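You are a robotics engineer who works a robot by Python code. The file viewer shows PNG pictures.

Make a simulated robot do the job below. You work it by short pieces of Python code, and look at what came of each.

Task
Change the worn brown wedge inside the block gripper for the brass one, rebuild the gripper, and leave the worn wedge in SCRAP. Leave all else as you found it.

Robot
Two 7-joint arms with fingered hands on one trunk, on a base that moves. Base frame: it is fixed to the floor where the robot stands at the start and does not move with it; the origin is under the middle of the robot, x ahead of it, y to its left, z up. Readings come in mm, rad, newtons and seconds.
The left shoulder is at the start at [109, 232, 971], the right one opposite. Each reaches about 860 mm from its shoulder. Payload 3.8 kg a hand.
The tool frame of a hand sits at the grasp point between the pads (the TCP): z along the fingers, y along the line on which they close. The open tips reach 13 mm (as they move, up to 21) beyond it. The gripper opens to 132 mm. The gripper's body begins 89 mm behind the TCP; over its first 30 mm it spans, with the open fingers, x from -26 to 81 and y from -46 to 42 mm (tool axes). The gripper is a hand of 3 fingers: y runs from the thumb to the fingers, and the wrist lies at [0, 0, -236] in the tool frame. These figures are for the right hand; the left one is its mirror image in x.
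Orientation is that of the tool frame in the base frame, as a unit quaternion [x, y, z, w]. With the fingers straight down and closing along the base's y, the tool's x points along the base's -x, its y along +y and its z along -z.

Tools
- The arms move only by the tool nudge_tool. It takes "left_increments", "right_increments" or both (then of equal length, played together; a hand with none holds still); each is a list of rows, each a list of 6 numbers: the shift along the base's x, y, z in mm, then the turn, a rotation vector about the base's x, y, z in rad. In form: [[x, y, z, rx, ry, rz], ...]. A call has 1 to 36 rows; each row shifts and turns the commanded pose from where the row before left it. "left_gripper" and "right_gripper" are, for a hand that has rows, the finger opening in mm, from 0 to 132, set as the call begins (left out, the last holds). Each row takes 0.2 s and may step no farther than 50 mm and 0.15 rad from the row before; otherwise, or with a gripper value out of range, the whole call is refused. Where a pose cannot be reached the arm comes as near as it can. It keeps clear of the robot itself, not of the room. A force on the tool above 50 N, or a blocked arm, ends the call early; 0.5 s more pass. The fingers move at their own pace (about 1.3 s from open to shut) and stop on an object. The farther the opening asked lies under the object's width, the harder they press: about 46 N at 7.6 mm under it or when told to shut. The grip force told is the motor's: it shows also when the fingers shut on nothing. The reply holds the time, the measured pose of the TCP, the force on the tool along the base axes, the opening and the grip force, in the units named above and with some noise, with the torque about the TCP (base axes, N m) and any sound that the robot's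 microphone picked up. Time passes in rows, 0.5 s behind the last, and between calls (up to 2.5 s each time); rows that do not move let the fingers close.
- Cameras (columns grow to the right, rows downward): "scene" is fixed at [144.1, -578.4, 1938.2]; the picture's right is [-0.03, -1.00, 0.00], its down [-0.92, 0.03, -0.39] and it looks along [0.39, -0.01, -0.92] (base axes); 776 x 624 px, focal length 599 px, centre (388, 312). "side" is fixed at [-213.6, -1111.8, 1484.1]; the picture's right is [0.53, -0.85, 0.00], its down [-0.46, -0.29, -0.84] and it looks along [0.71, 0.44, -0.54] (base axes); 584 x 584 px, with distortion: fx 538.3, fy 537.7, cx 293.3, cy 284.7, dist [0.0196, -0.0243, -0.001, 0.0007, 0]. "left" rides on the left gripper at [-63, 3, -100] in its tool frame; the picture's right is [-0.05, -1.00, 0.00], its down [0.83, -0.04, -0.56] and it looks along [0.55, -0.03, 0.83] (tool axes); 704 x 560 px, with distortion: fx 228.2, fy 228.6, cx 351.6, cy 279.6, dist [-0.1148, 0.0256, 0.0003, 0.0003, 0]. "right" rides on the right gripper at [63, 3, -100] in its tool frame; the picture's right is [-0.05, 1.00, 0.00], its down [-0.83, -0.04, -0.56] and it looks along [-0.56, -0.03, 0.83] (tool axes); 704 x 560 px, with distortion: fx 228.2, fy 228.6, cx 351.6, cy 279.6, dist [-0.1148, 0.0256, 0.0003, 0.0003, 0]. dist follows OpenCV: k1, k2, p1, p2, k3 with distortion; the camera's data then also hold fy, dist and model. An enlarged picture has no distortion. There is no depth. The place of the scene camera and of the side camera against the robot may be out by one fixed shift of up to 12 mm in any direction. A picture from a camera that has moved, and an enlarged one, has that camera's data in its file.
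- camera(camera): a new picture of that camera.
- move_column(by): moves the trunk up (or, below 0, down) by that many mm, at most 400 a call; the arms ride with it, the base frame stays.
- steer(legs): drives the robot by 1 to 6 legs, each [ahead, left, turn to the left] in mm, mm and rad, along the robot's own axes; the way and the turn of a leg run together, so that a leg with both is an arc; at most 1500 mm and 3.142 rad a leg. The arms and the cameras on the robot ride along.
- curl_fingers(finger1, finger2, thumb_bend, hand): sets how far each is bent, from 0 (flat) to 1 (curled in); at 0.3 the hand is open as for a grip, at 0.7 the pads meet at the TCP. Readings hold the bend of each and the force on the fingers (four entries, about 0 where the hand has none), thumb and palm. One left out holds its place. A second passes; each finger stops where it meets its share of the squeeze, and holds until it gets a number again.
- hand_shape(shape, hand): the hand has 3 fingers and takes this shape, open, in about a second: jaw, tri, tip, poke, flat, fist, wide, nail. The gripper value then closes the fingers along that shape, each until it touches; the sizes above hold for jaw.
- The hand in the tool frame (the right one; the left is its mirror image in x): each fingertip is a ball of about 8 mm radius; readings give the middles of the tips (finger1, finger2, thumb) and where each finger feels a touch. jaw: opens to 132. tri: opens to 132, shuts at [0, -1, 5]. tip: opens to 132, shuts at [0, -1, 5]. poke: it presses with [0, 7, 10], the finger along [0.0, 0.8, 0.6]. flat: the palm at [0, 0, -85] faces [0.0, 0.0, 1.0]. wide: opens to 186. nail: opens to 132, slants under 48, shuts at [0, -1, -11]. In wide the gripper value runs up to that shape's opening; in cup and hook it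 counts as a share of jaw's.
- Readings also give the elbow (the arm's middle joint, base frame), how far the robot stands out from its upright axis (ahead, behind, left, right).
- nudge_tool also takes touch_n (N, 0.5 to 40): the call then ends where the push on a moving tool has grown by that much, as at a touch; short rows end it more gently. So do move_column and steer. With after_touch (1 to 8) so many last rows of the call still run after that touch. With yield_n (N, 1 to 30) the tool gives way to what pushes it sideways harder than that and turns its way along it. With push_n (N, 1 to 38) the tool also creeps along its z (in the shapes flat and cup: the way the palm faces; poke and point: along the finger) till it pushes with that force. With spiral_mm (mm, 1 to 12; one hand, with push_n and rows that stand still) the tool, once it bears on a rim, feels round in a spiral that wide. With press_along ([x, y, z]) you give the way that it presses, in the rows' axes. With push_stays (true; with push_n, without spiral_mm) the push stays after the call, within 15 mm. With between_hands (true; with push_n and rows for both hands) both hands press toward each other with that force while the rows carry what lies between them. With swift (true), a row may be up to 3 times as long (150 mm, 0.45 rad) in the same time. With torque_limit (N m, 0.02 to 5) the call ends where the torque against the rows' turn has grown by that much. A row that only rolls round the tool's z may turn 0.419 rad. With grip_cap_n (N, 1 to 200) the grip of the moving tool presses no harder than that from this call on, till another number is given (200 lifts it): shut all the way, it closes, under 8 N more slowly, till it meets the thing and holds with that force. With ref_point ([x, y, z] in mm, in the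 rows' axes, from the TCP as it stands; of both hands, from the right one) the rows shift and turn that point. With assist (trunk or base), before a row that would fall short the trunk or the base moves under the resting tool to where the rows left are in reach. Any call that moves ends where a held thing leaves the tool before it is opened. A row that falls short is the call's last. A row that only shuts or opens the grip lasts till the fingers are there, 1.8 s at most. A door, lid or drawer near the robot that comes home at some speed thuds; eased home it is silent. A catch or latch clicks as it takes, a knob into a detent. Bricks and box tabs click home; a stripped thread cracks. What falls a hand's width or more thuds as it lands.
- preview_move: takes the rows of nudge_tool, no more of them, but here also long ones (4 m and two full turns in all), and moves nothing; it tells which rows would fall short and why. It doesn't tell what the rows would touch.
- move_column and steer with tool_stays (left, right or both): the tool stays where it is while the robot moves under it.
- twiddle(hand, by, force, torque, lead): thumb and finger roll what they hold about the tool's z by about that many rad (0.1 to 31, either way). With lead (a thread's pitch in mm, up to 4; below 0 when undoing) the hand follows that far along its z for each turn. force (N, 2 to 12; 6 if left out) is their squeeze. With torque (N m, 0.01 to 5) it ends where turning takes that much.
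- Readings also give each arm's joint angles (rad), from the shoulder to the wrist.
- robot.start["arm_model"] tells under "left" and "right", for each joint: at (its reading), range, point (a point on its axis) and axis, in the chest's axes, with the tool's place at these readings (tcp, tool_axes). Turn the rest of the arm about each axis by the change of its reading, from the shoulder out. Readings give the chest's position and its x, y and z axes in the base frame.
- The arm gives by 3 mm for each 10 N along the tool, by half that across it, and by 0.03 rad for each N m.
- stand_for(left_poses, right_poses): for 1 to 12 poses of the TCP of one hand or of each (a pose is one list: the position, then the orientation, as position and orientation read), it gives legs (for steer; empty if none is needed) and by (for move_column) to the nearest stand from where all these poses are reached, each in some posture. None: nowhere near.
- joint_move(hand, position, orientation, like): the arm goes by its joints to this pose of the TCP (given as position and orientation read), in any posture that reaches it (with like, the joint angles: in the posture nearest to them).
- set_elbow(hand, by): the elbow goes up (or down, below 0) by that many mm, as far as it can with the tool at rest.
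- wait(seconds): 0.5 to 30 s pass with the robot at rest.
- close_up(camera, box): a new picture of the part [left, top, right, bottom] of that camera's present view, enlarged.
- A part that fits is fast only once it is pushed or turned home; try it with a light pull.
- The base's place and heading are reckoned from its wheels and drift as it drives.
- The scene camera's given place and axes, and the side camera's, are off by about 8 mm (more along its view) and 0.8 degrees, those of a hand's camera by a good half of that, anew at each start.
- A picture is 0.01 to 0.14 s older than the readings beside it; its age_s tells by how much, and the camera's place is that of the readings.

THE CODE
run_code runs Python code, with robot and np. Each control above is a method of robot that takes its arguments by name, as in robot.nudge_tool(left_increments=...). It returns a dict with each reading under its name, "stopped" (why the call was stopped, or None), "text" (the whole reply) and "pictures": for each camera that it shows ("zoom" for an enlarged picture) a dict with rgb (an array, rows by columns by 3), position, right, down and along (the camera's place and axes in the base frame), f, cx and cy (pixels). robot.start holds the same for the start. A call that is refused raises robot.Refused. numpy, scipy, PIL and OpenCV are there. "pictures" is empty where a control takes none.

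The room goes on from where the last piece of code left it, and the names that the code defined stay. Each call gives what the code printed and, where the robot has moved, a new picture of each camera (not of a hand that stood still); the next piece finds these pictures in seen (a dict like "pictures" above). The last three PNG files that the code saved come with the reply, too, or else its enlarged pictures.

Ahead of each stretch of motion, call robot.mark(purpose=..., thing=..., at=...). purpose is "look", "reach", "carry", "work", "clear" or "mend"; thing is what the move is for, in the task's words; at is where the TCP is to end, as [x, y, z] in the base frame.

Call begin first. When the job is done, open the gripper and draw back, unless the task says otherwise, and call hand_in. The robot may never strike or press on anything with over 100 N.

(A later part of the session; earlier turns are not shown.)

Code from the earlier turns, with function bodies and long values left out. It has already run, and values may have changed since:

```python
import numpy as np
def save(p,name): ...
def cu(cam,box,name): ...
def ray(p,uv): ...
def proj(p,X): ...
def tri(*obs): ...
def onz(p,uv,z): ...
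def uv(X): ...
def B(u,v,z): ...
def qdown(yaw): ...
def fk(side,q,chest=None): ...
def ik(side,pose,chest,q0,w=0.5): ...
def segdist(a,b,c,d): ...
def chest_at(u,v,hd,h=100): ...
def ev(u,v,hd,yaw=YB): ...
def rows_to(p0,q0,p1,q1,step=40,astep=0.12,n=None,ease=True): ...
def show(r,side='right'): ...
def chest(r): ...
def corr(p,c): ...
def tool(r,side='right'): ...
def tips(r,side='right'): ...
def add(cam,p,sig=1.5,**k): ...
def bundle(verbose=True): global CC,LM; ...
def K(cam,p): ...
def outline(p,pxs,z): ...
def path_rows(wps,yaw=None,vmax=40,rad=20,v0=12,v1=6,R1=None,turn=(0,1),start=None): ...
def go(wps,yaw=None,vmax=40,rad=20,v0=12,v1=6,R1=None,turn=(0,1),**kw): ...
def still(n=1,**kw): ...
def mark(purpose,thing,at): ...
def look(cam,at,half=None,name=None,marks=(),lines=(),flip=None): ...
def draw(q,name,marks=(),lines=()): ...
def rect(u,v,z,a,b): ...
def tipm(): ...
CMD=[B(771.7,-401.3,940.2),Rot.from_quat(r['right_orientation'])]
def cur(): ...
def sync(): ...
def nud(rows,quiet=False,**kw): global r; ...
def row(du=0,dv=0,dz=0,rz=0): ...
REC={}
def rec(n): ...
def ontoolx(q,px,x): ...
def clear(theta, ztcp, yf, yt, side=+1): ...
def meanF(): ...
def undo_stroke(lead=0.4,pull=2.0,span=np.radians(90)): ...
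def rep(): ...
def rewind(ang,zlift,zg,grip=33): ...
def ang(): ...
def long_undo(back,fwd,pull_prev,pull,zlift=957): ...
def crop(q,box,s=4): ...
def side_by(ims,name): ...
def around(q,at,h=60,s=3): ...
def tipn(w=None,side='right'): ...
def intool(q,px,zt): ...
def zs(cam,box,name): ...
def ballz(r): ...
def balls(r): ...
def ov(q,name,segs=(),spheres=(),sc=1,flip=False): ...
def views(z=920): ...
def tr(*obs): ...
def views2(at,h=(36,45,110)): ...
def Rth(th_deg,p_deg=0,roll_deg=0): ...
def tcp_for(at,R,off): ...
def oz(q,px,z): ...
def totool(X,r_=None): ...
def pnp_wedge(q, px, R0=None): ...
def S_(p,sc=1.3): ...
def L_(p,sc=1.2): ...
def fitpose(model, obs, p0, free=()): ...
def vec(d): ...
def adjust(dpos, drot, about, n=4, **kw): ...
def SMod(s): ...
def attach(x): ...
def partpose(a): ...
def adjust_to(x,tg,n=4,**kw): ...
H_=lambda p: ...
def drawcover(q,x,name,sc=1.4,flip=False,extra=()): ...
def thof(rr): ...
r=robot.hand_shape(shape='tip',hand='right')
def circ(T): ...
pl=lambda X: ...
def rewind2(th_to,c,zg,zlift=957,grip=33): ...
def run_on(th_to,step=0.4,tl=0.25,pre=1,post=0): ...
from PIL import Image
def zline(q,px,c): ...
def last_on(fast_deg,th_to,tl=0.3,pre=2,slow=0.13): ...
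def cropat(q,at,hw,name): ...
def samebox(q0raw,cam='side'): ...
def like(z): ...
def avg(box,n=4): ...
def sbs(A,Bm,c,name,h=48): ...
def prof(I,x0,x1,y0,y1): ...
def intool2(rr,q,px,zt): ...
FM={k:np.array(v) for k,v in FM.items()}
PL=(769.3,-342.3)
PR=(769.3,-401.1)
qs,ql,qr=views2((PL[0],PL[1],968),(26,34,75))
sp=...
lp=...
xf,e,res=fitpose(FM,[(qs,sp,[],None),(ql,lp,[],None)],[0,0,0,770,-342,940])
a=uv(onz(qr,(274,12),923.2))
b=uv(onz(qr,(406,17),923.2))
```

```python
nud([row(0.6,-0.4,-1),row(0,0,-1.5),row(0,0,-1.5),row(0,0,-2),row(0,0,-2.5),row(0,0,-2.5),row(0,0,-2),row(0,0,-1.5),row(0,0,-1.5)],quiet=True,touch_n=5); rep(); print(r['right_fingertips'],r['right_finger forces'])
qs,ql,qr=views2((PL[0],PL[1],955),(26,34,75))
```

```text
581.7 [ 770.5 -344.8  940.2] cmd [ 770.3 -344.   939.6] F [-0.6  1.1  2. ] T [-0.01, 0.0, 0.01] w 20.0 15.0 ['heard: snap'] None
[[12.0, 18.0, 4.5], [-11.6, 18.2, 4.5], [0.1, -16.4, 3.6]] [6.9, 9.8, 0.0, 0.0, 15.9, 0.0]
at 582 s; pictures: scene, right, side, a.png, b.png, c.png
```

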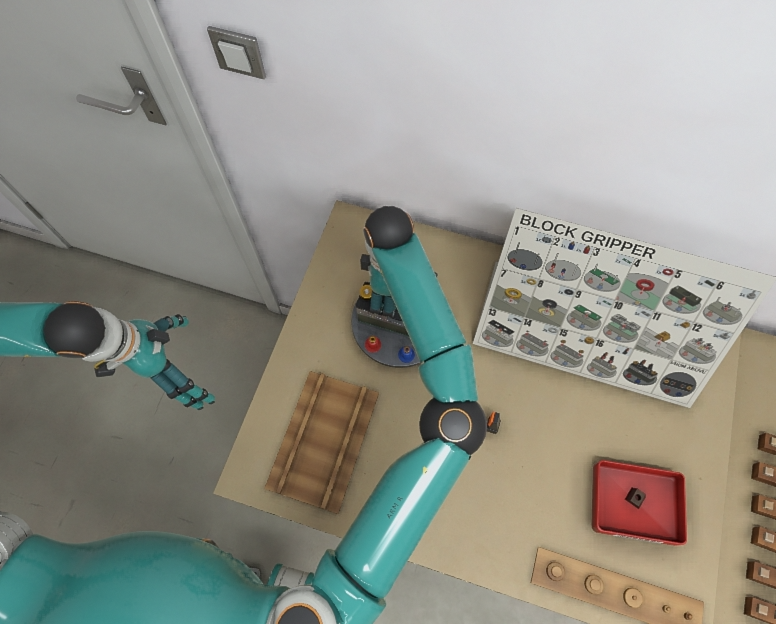

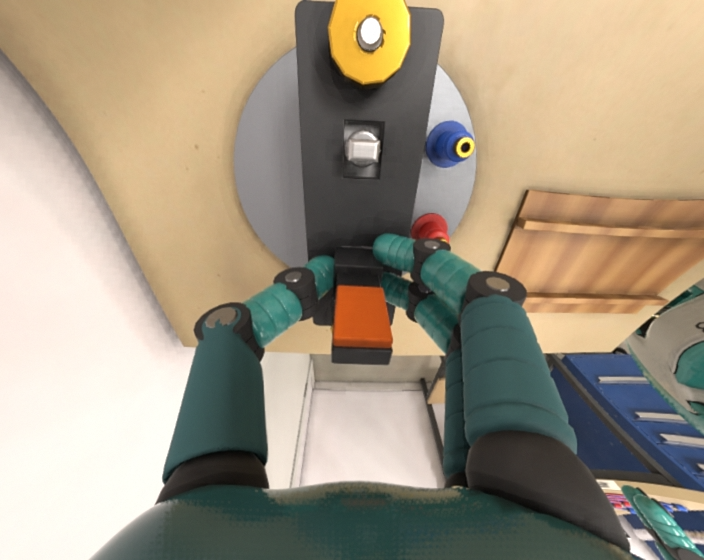

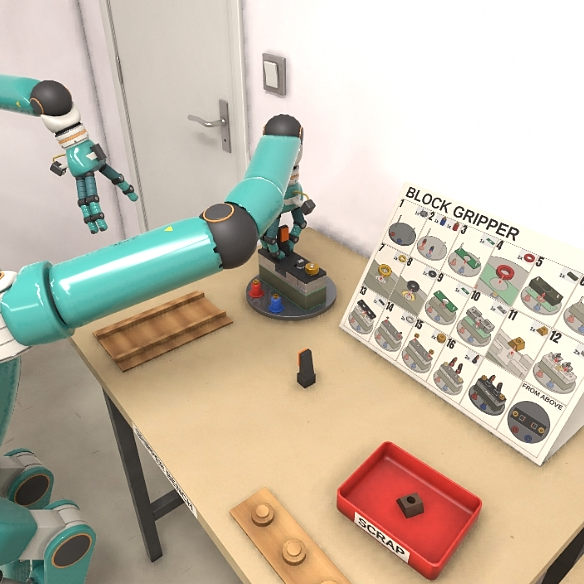

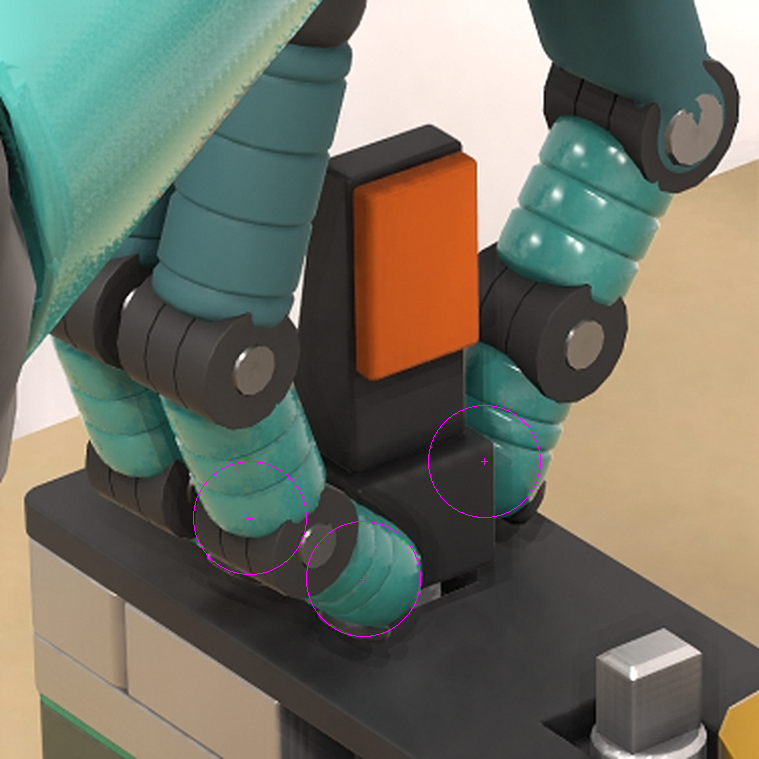

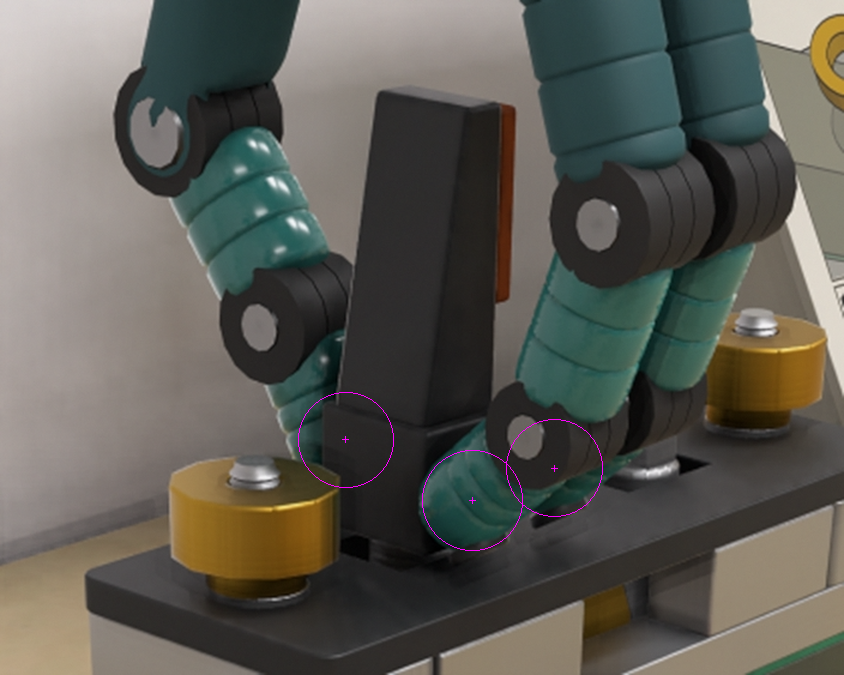

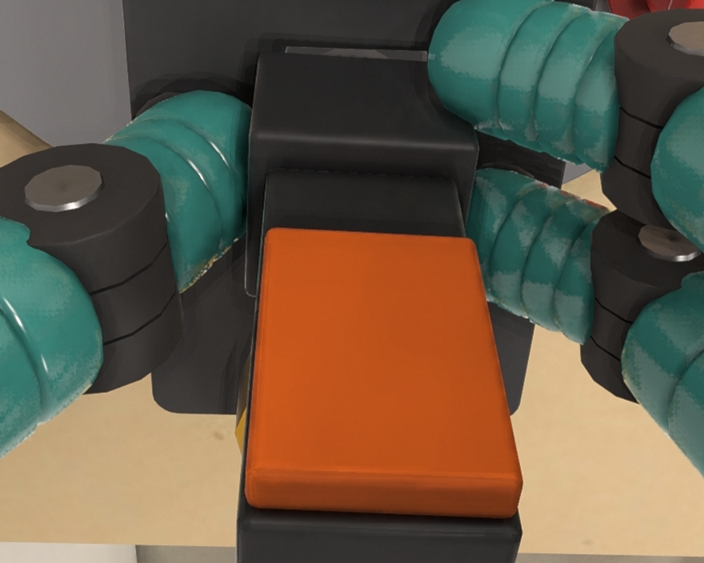

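```python
sp={k:S_(v) for k,v in {'tBL':(429,125),'tFR':(352,183),'tBR':(461,147),'mBR':(494,441),'bBR':(495,568)}.items()}
lp={k:L_(v) for k,v in {'tBL':(377,91),'tFL':(468,109),'tFR':(499,103),'mBL':(324,403),'mFL':(425,428),'bFL':(424,555)}.items()}
xf,e,res=fitpose(FM,[(qs,sp,[],None),(ql,lp,[],None)],[0,0,0,770,-342,926]); print(np.round(xf,2),e)
q0=K('side',REC['fL_grasp']['z']['side'])
cropat(q0,(769.5,-342,958),42,'a.png'); cropat(qs,(769.5,-342,958),42,'b.png')
mark('work','gripper finger',(770.3,-344,941.3))
nud([row(0,0,0.9),row(0,0,0.8)]+[row()]*3,quiet=True,touch_n=5); rep()
qs5=look('side',(PL[0],PL[1],955),26,'c.png'); cropat(qs5,(769.5,-342,958),42,'c.png')
```

```text
[  -0.2    0.4   -2.4  769.2 -342.3  926.4] 0.34905978345204786
582.9 [ 770.4 -344.8  940.4] cmd [ 770.3 -344.   941.3] F [ 0.1 -0.4  0.9] T [-0.02, -0.01, 0.0] w 19.1 14.3 [] None
at 583 s; pictures: scene, side, a.png, b.png, c.png
```

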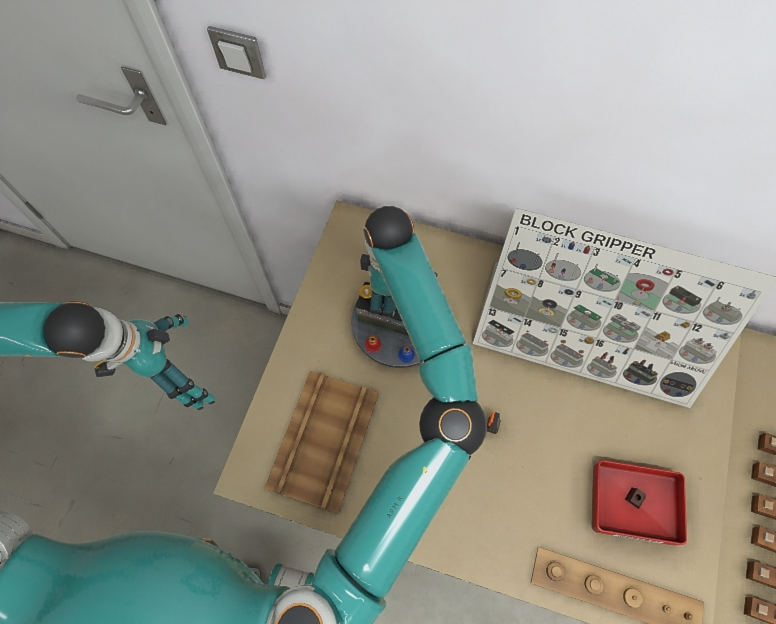

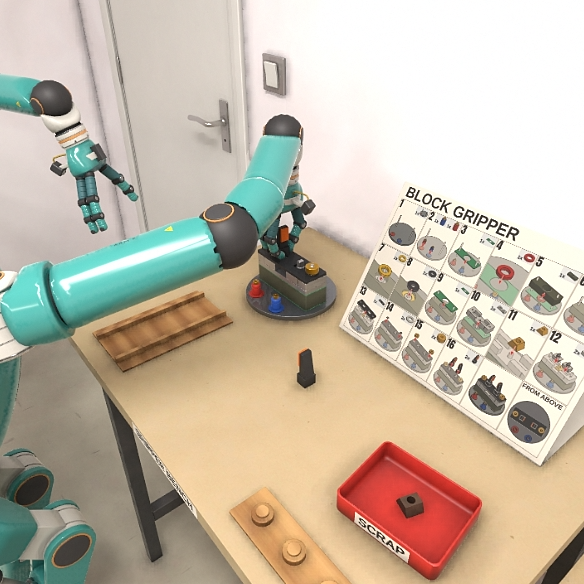

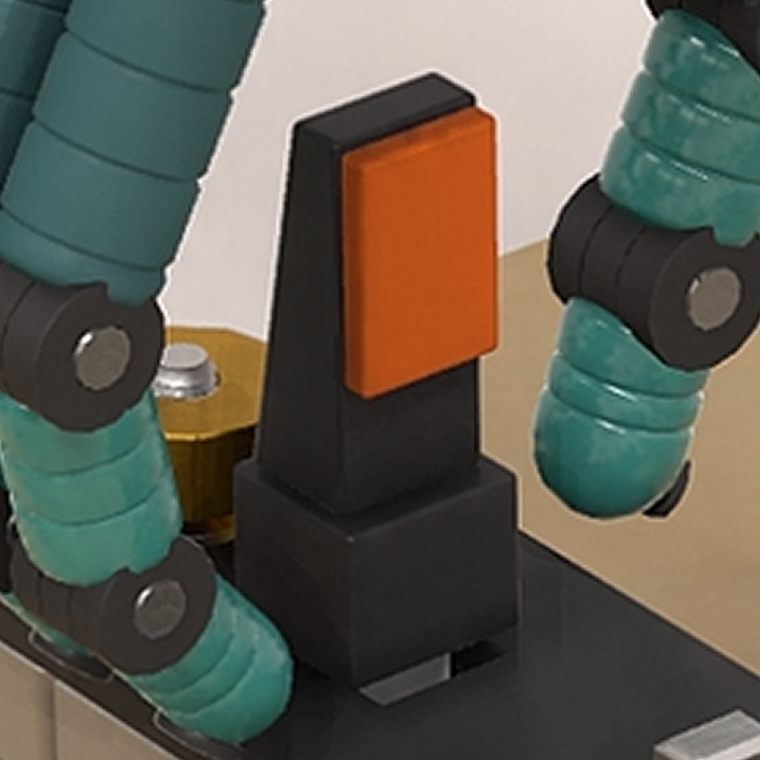

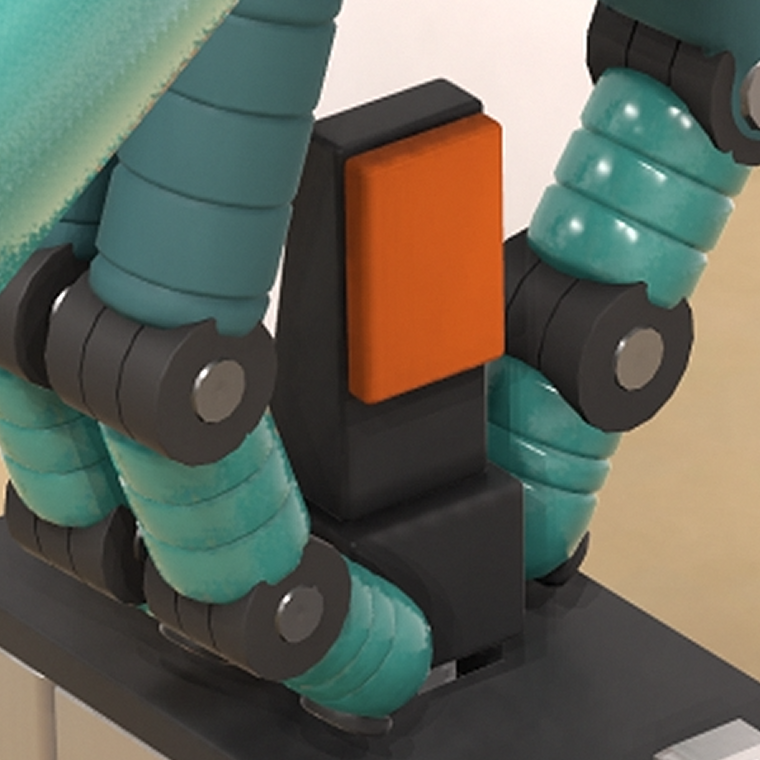

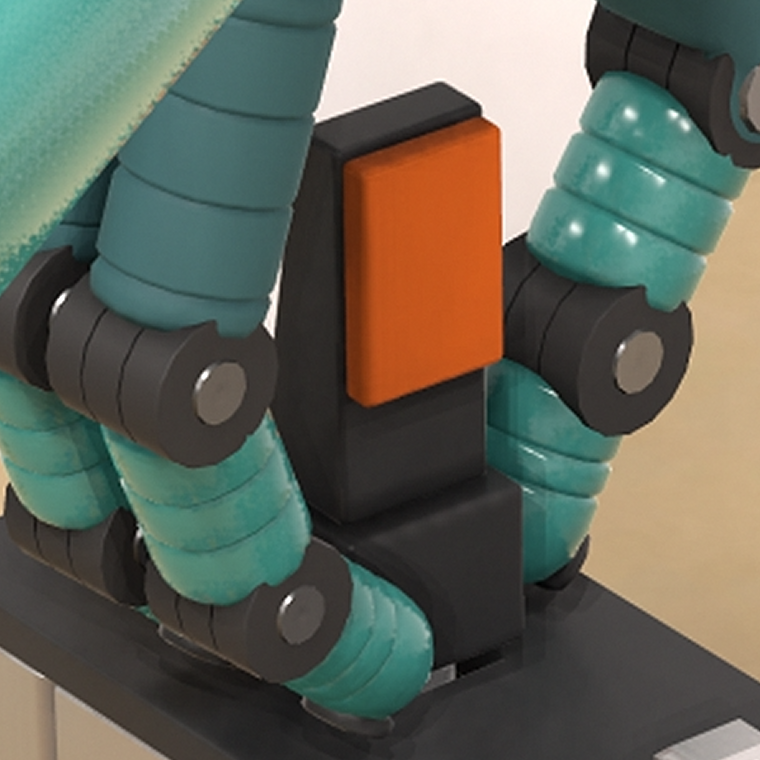

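```python
nud([row(0,0,0.8)]*3+[row()]*3,quiet=True,touch_n=3.5); rep()
qs5=look('side',(PL[0],PL[1],955),26,'c.png'); cropat(qs5,(769.5,-342,958),42,'c.png')
```

```text
584.9 [ 771.  -344.9  940.8] cmd [ 771.  -344.9  940.8] F [-0.3 -0.4 -3.4] T [0.01, 0.03, 0.08] w 18.2 19.6 [] stopped in row 6 (right hand): the force on the tool changed by as much as was asked; the commanded pose now lies on the row's line, as far along as the tool got
at 585 s; pictures: scene, side, c.png
```

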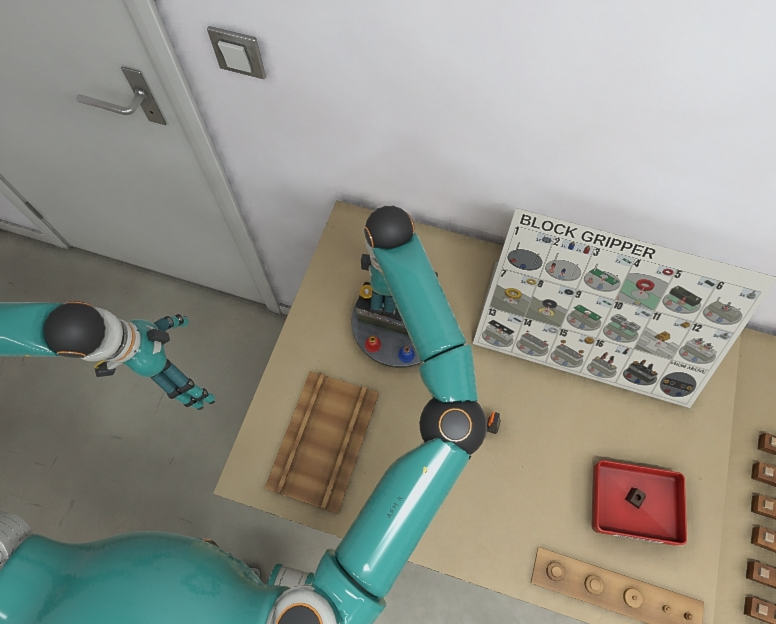

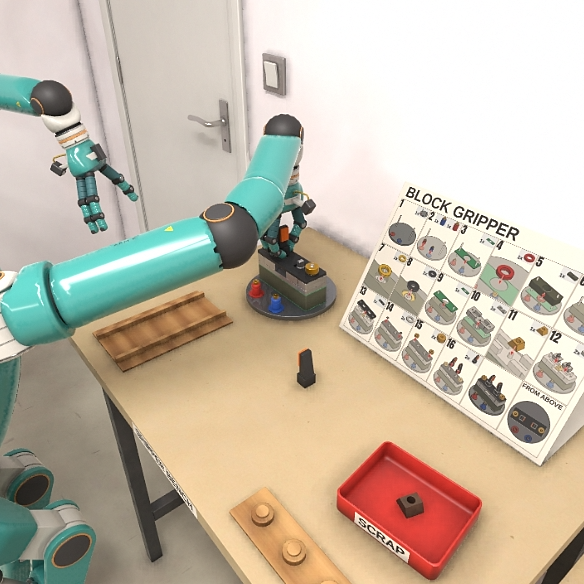

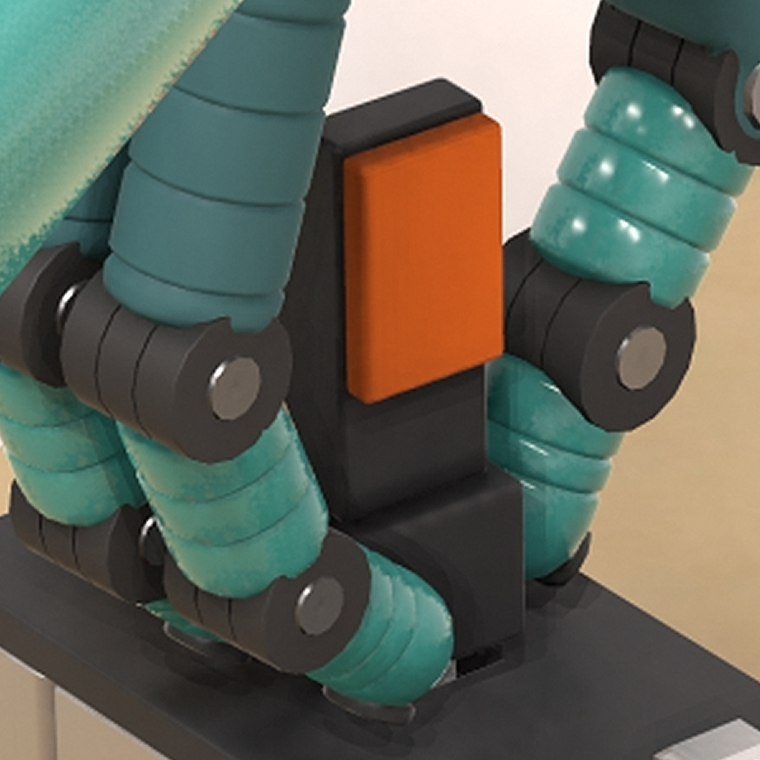

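```python
mark('clear','gripper finger',(770.5,-385,978))
nud([row(),row(),row(0,0,5)],quiet=True,grip=48); rep(); print(r['right_fingertips'])
tg=(620.4,-595.6,856.0)
mark('reach','gripper finger',tg)
rows=path_rows([(770.5,-352,962),(770,-400,980),(690,-525,975),(tg[0],tg[1],955),tg],R1=Rth(0,0),vmax=38,rad=28,turn=(0.1,0.6),v1=4)
print(len(rows), robot.preview_move(right_increments=rows)['text'][:60])
nud(rows,quiet=True); rep(); print(ballz(r), r['right_fingertips'])
qs,ql,qr=views2((621,-595,860),(26,30,75))
```

```text
586.9 [ 771.  -344.9  945.4] cmd [ 771.  -344.9  945.8] F [ 0.4 -0.1 -0.3] T [0.04, -0.01, 0.01] w 47.6 0.0 [] None
[[12.3, 31.8, 5.1], [-11.9, 32.1, 4.3], [-0.3, -32.6, 3.8]]
14 every row is in reach
right fingertips at the last pose, as 
590.0 [ 620.3 -596.   856.3] cmd [ 620.4 -595.6  856. ] F [ 0.2 -0.  -0.7] T [0.01, 0.0, -0.01] w 47.6 0.0 [] None
[[ 588.5 -608.3  851.2]
 [ 588.2 -584.1  851.9]
 [ 652.9 -595.6  852.6]] [[12.3, 31.8, 5.1], [-11.9, 32.1, 4.3], [-0.3, -32.6, 3.8]]
at 590 s; pictures: scene, right, side, a.png, b.png, c.png
```

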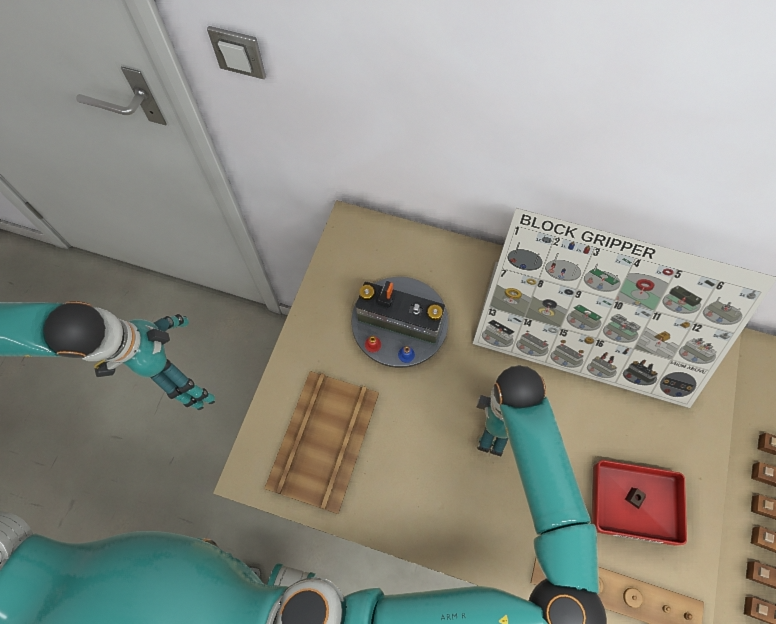

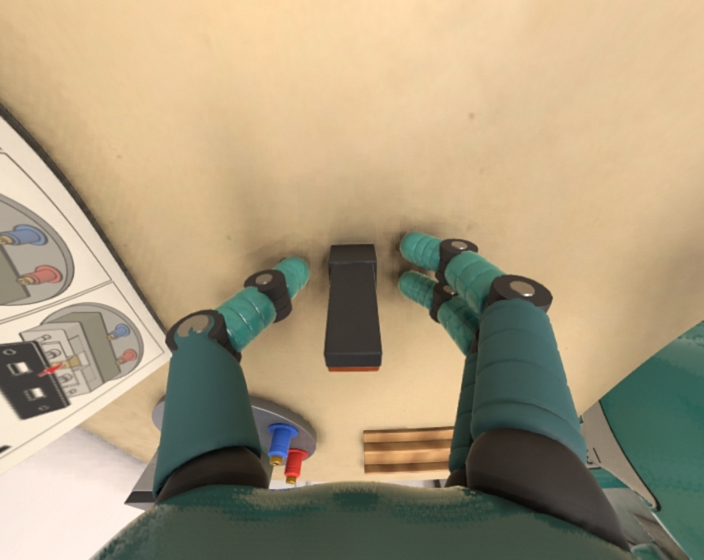

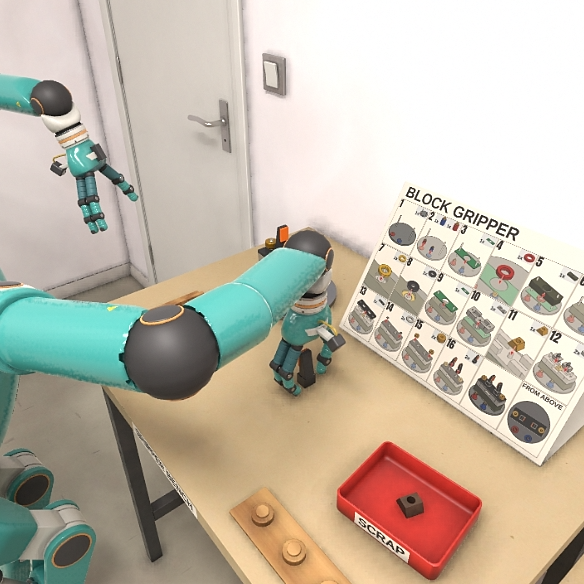

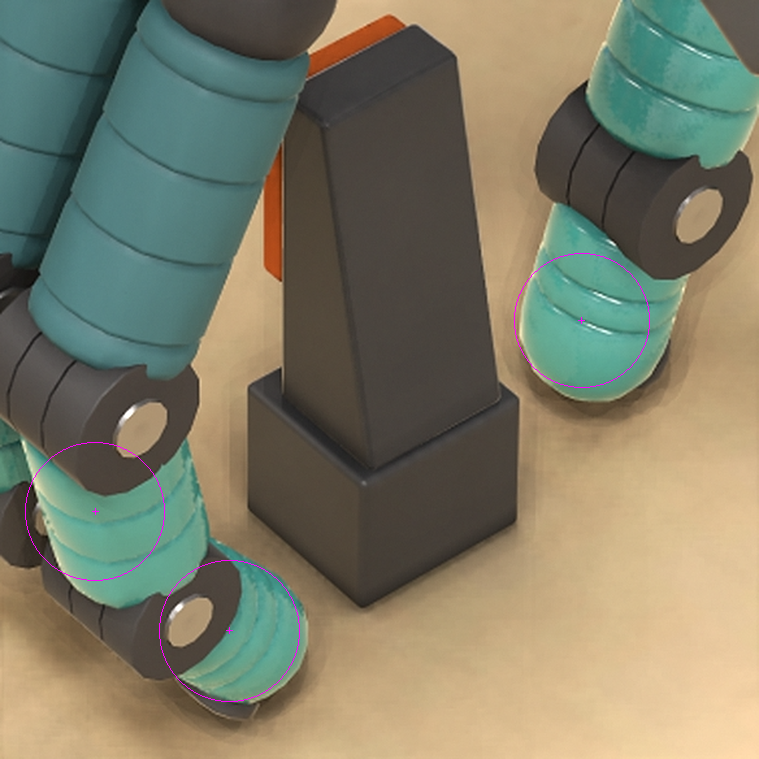

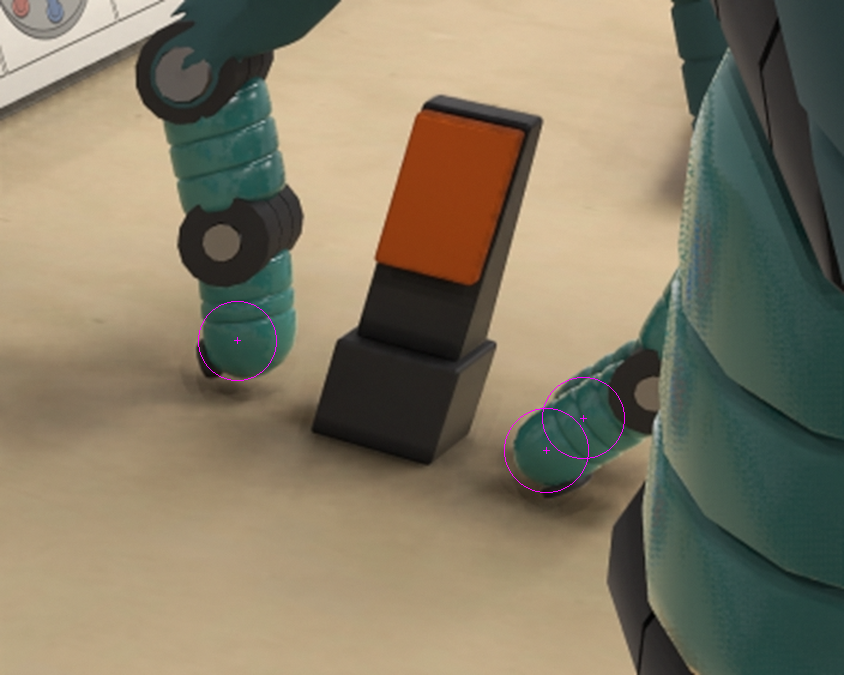

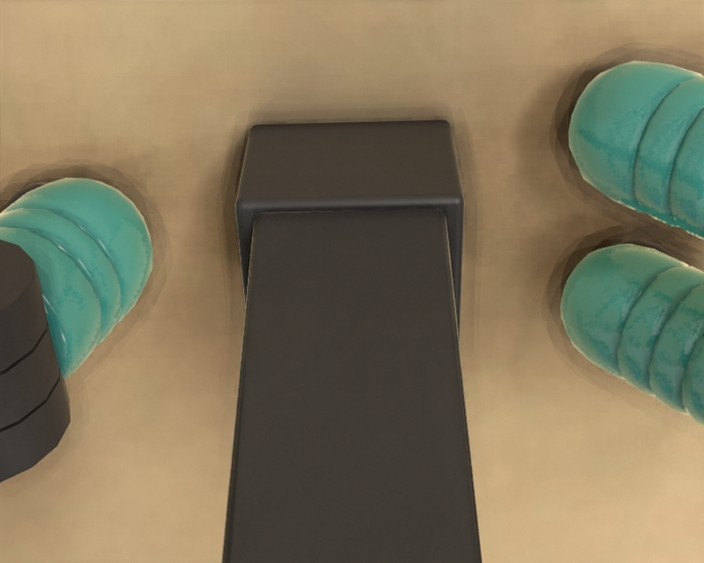

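```python
print('now',intool2(r,qr,(238,203),-2.5),intool2(r,qr,(463,200),-2.5),intool2(r,qr,(250,125),16.5),intool2(r,qr,(450,121),16.5))
Image.fromarray(REC['fR_put']['z']['right']['rgb']).save('a.png')
FR={k:v*np.array([1,-1,1]) for k,v in FM.items()}
FR={k[:-1]+('L' if k[-1]=='R' else 'R'):v for k,v in FR.items()}
sp={k:S_(v) for k,v in {'tBL':(415,26),'tBR':(456,56),'tFR':(326,126),'mFL':(249,390),'mFR':(365,485),'mBR':(518,401),'bFL':(249,507),'bFR':(362,606),'bBR':(517,520)}.items()}
lp={k:L_(v) for k,v in {'tBR':(440,97),'tFR':(543,120),'mBL':(339,341),'mFL':(459,373),'mFR':(496,343),'bBL':(312,431),'bFL':(430,464),'bFR':(467,433)}.items()}
xf,e,res=fitpose(FR,[(qs,sp,[],None),(ql,lp,[],None)],[0,0,0,621,-595,841]); print(np.round(xf,2),e)
```

```text
now [  8.7 -12.2  -2.5] [ 8.1 11.6 -2.5] [  9.1 -12.4  16.5] [ 8.6 11.7 16.5]
[   0.     0.1    0.1  619.9 -597.6  841.9] 0.31215170898024613
at 590 s; pictures: a.png
```

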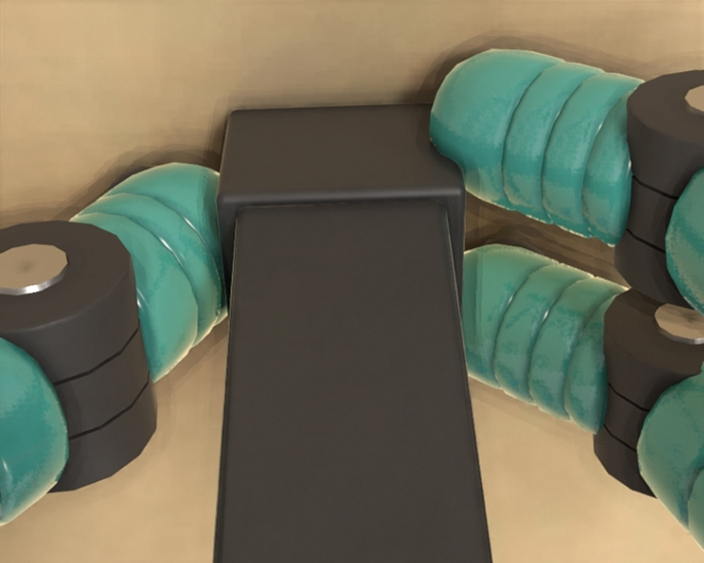

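```python
rp=REC['fR_put']['r']; qp=K('right',REC['fR_put']['z']['right'])
a=intool2(rp,qp,(219,199),-2.5); b=intool2(rp,qp,(465,192),-2.5); print('put',a,b)
du=-float(np.clip(-0.3-(a[1]+b[1])/2,-1.5,1.5)); dv=-float(np.clip(8.4-(a[0]+b[0])/2,-1.5,1.5)); print(du,dv)
mark('work','gripper finger',(620.4+du,-595.6+dv,855.3))
nud([row(du,dv,-0.7),row()]+[row()]*3,quiet=True,grip=0,grip_cap_n=20); rep(); print(r['right_fingertips'],r['right_finger forces'])
qs,ql,qr=views2((621,-595,860),(26,30,75))
```

```text
put [  8.5 -11.9  -2.5] [ 8.3 12.1 -2.5]
0.39999999999999963 -0.0
592.4 [ 619.8 -595.7  854.7] cmd [ 620.8 -595.6  855.3] F [-0.   0.1  0.1] T [-0.01, -0.02, 0.03] w 20.8 19.8 [] None
[[11.5, 16.3, 4.4], [-12.3, 17.4, 5.0], [0.5, -17.4, 2.3]] [8.7, 8.9, 0.0, 0.0, 17.7, 0.1]
at 592 s; pictures: scene, right, side, a.png, b.png, c.png
```

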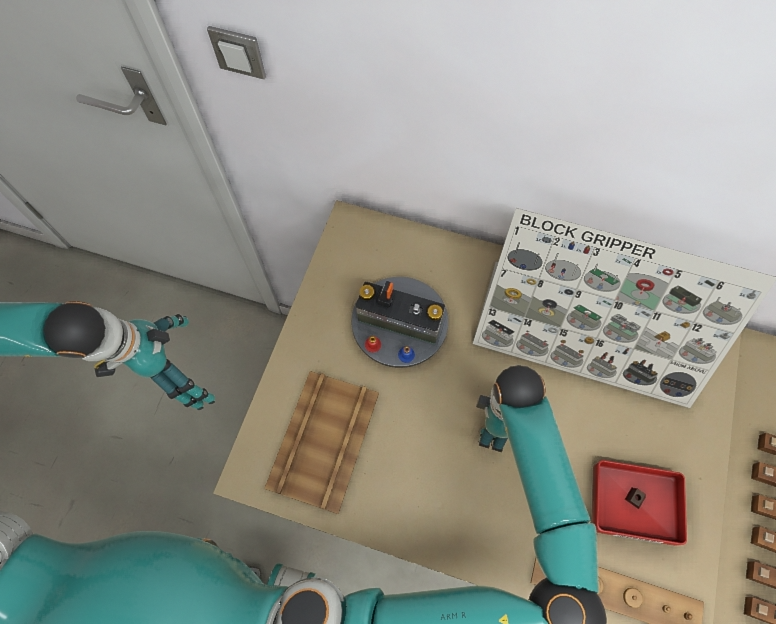

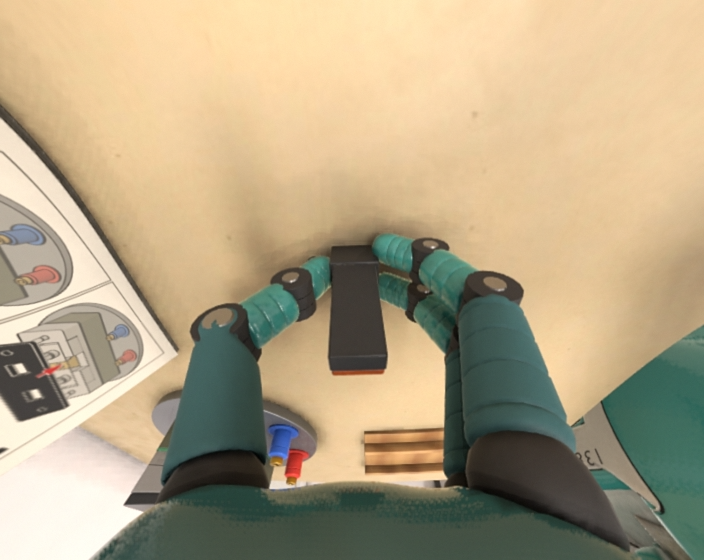

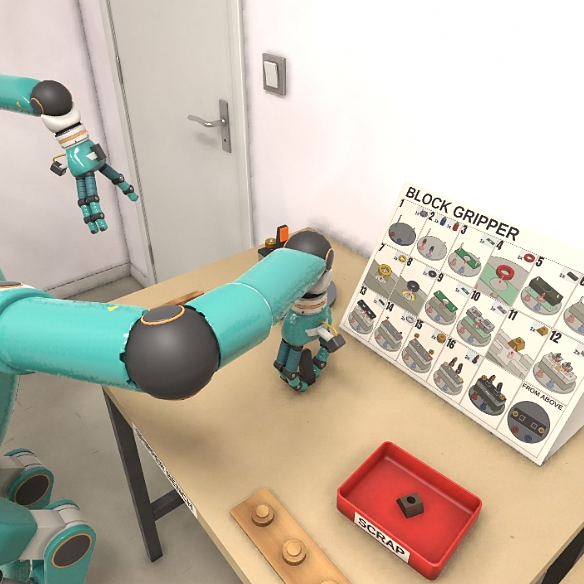

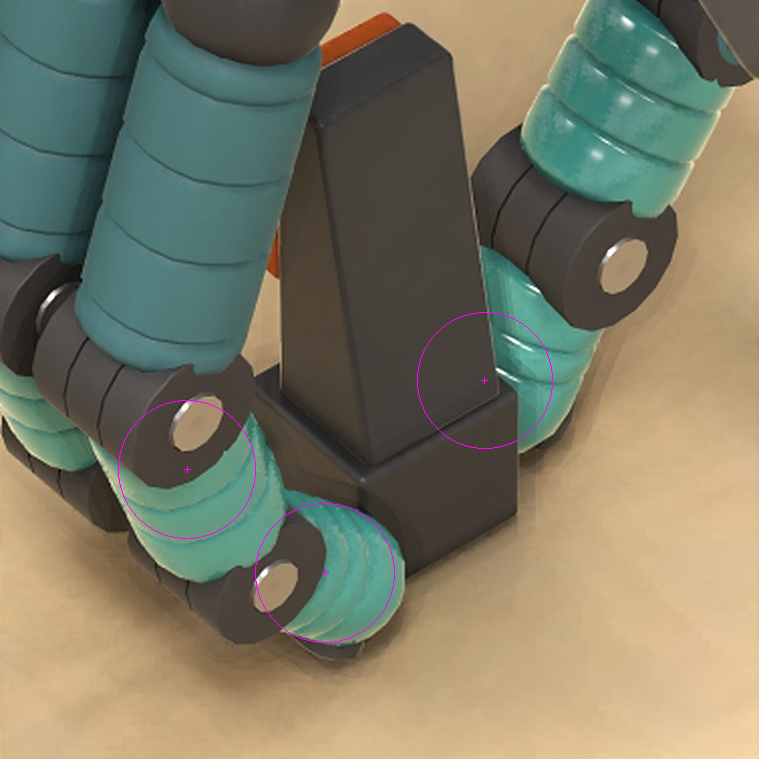

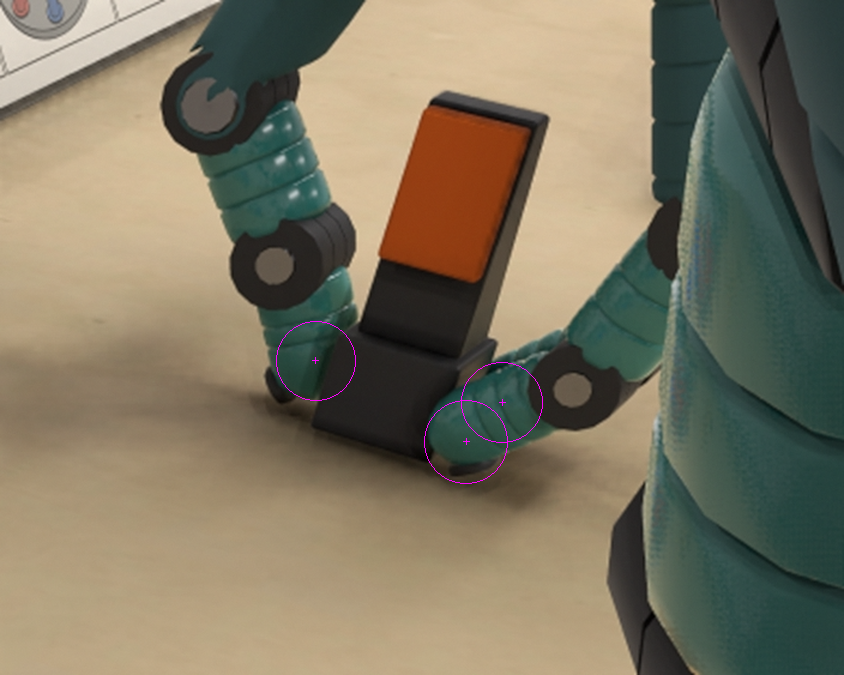

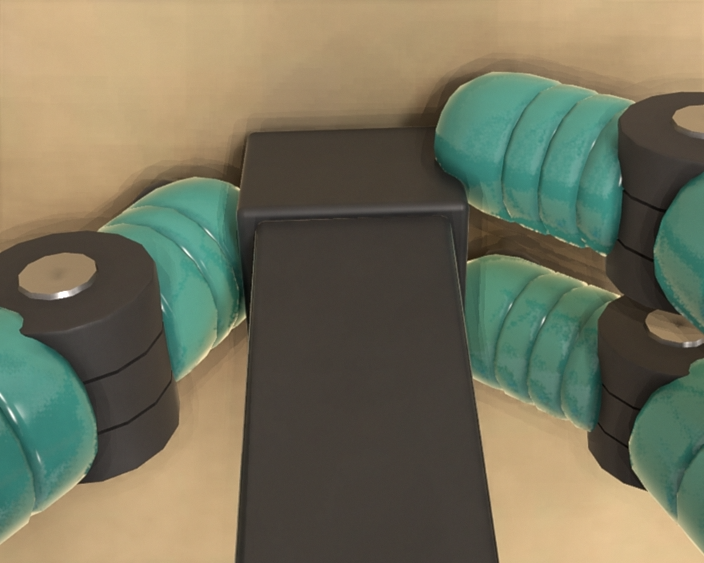

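```python
tg=(769.0,-401.0,957.0)
mark('carry','gripper finger',(tg[0],tg[1],941))
p=uv(CMD[0])
rows=[row(0,0,5),row(0,0,10)]+path_rows([(p[0],p[1]+3,915),(680,-480,975),(tg[0],tg[1],975),tg],R1=Rth(-0.6,0.6),vmax=34,rad=35,v0=12,v1=4,start=(CMD[0]+[0,0,15],CMD[1]))+[row()]
nud(rows,quiet=True); rep(); print(r['right_fingertips'],r['right_finger forces'])
qs,ql,qr=views2((PR[0],PR[1],965),(26,30,75))
```

```text
595.7 [ 769.3 -399.7  956.8] cmd [ 769. -401.  957.] F [-1.  -0.2 -0.5] T [-0.02, 0.03, -0.02] w 20.8 20.7 [] None
[[11.5, 16.3, 4.4], [-12.3, 17.4, 5.0], [0.5, -17.4, 2.3]] [8.6, 8.8, 0.0, 0.0, 17.7, 0.0]
at 596 s; pictures: scene, right, side, a.png, b.png, c.png
```

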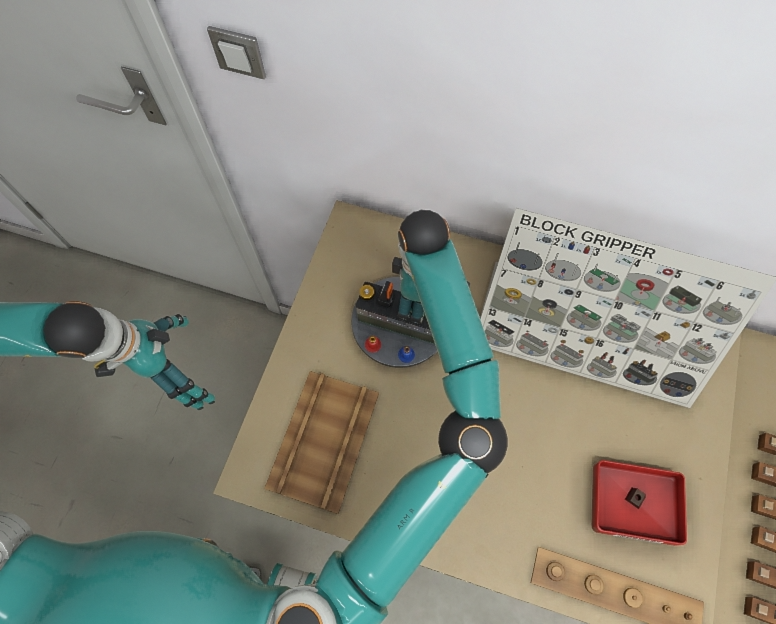

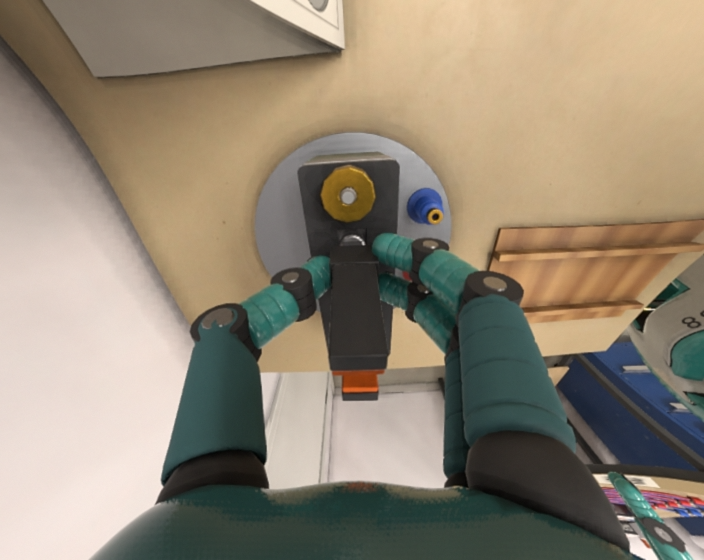

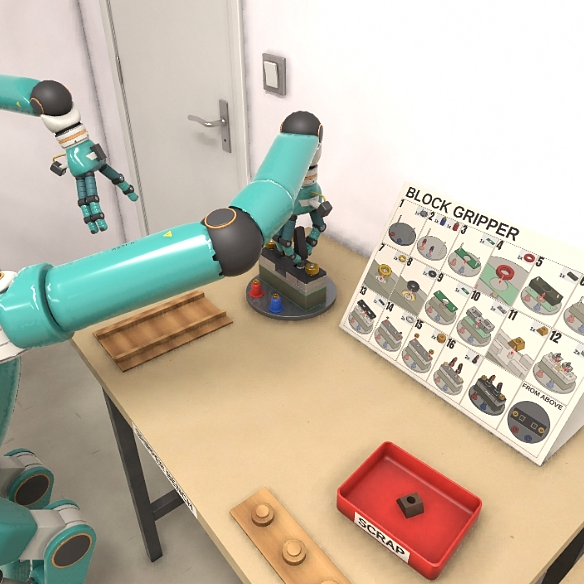

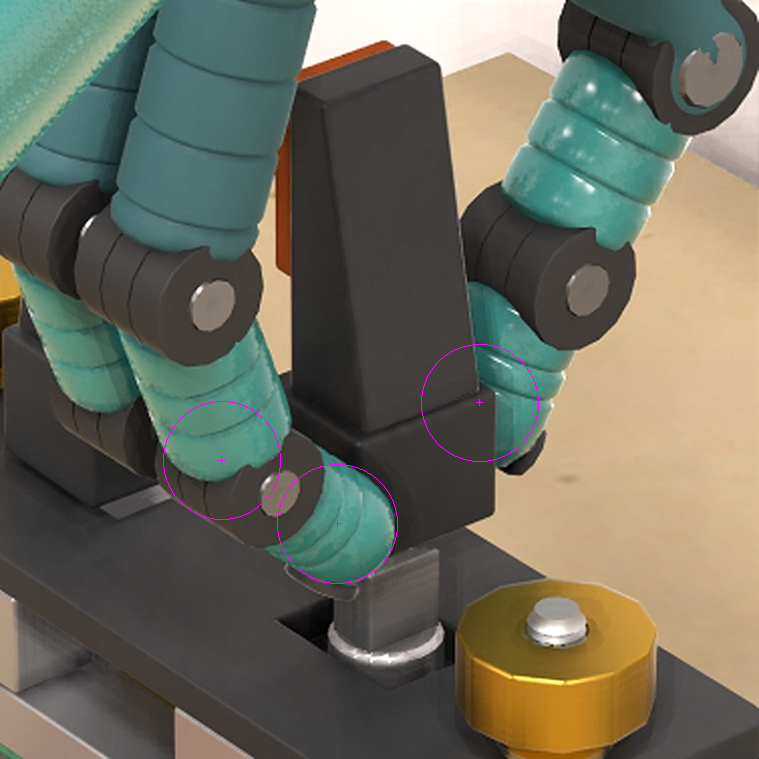

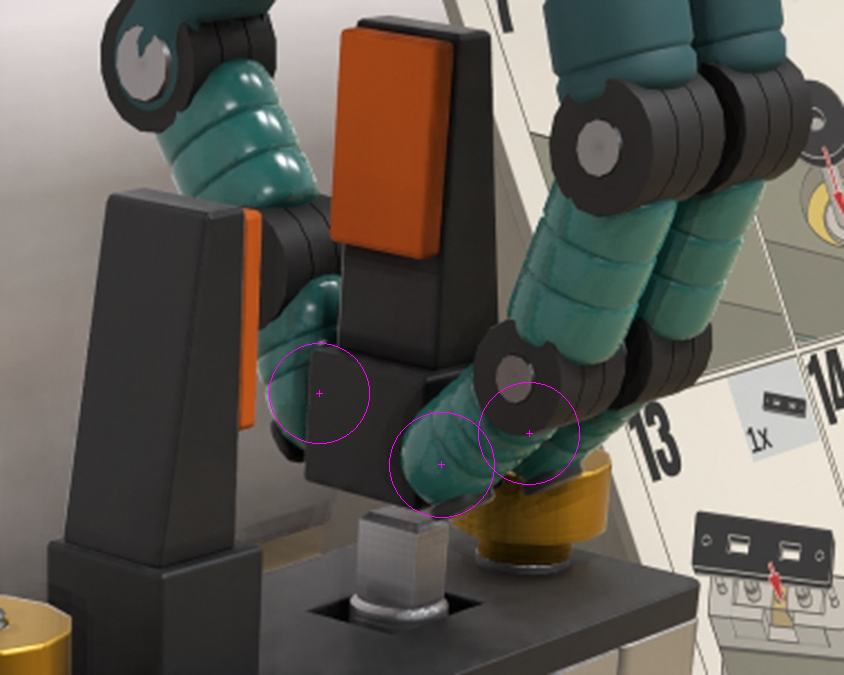

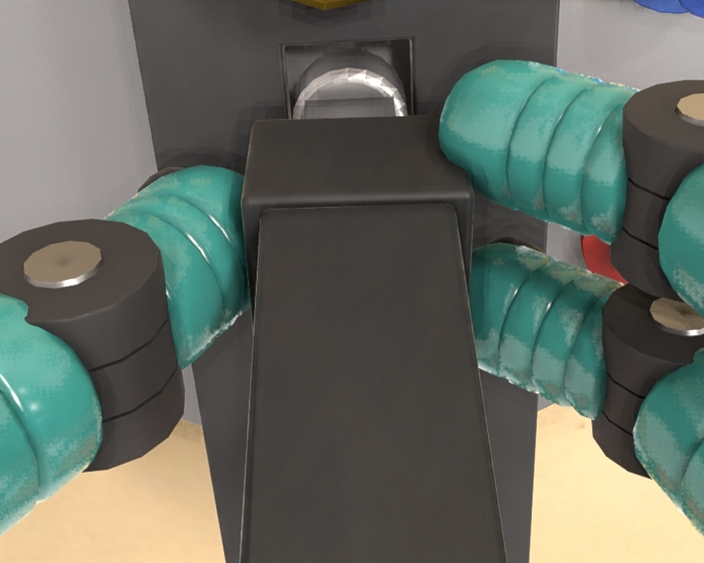

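```python
sp={k:S_(v) for k,v in {'tBL':(405,45),'tBR':(440,65),'tFR':(325,106),'mFR':(358,446),'mBR':(494,396),'bBR':(494,514)}.items()}
lp={k:L_(v) for k,v in {'tBL':(359,21),'tBR':(391,16),'tFR':(490,33),'mBL':(312,350),'mFL':(426,376),'bBL':(305,480),'bFL':(418,512)}.items()}
xf,e,res=fitpose(FR,[(qs,sp,[],None),(ql,lp,[],None)],[0,0,0,770,-401,943]); print(np.round(xf,2),e)
print('collar',tr((qs,S_((386.5,636))),(ql,L_((399,607)))))
zt=xf[5]+19.2
a=uv(onz(qr,(244,199),zt)); b=uv(onz(qr,(472,195),zt)); print(a,b,(a+b)/2,np.degrees(np.arctan2(a[1]-b[1],a[0]-b[0])))
a=uv(onz(qr,(281,45),923.2)); b=uv(onz(qr,(414,38),923.2)); print('window',a,b,(a+b)/2,np.degrees(np.arctan2(a[1]-b[1],a[0]-b[0])))
print('collar by hand',oz(qr,(350.5,120),925.5), 'post face',oz(qr,(349,99),925.5))
```

```text
[   0.3   -0.1   -2.2  768.6 -400.3  943.9] 0.222397506878871
collar (array([ 769.1, -401.7,  924.1]), [[-0.6, 1.5], [0.8, 1.4]])
[ 779.5 -410.4  963.1] [ 756.4 -409.4  963.1] [ 768.  -409.9  963.1] -2.428957873254067
window [ 777.6 -411.6  923.2] [ 759.9 -411.5  923.2] [ 768.8 -411.6  923.2] -0.4039533997202729
collar by hand [ 769.  -401.3  925.5] post face [ 769.  -404.4  925.5]
at 596 s; pictures: none, as the robot has not moved
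```

```python
adjust_to(xf,[0,0,-0.4,769.15,-401.6,940.8],2,quiet=True); rep()
qs,ql,qr=views2((PR[0],PR[1],965),(26,30,75))
```

```text
596.4 [ 769.1 -403.1  955.2] cmd [ 769.6 -402.2  953.9] F [-0.2  0.  -0.8] T [0.01, 0.01, 0.0] w 20.8 20.4 [] None
at 596 s; pictures: scene, side, a.png, b.png, c.png
```

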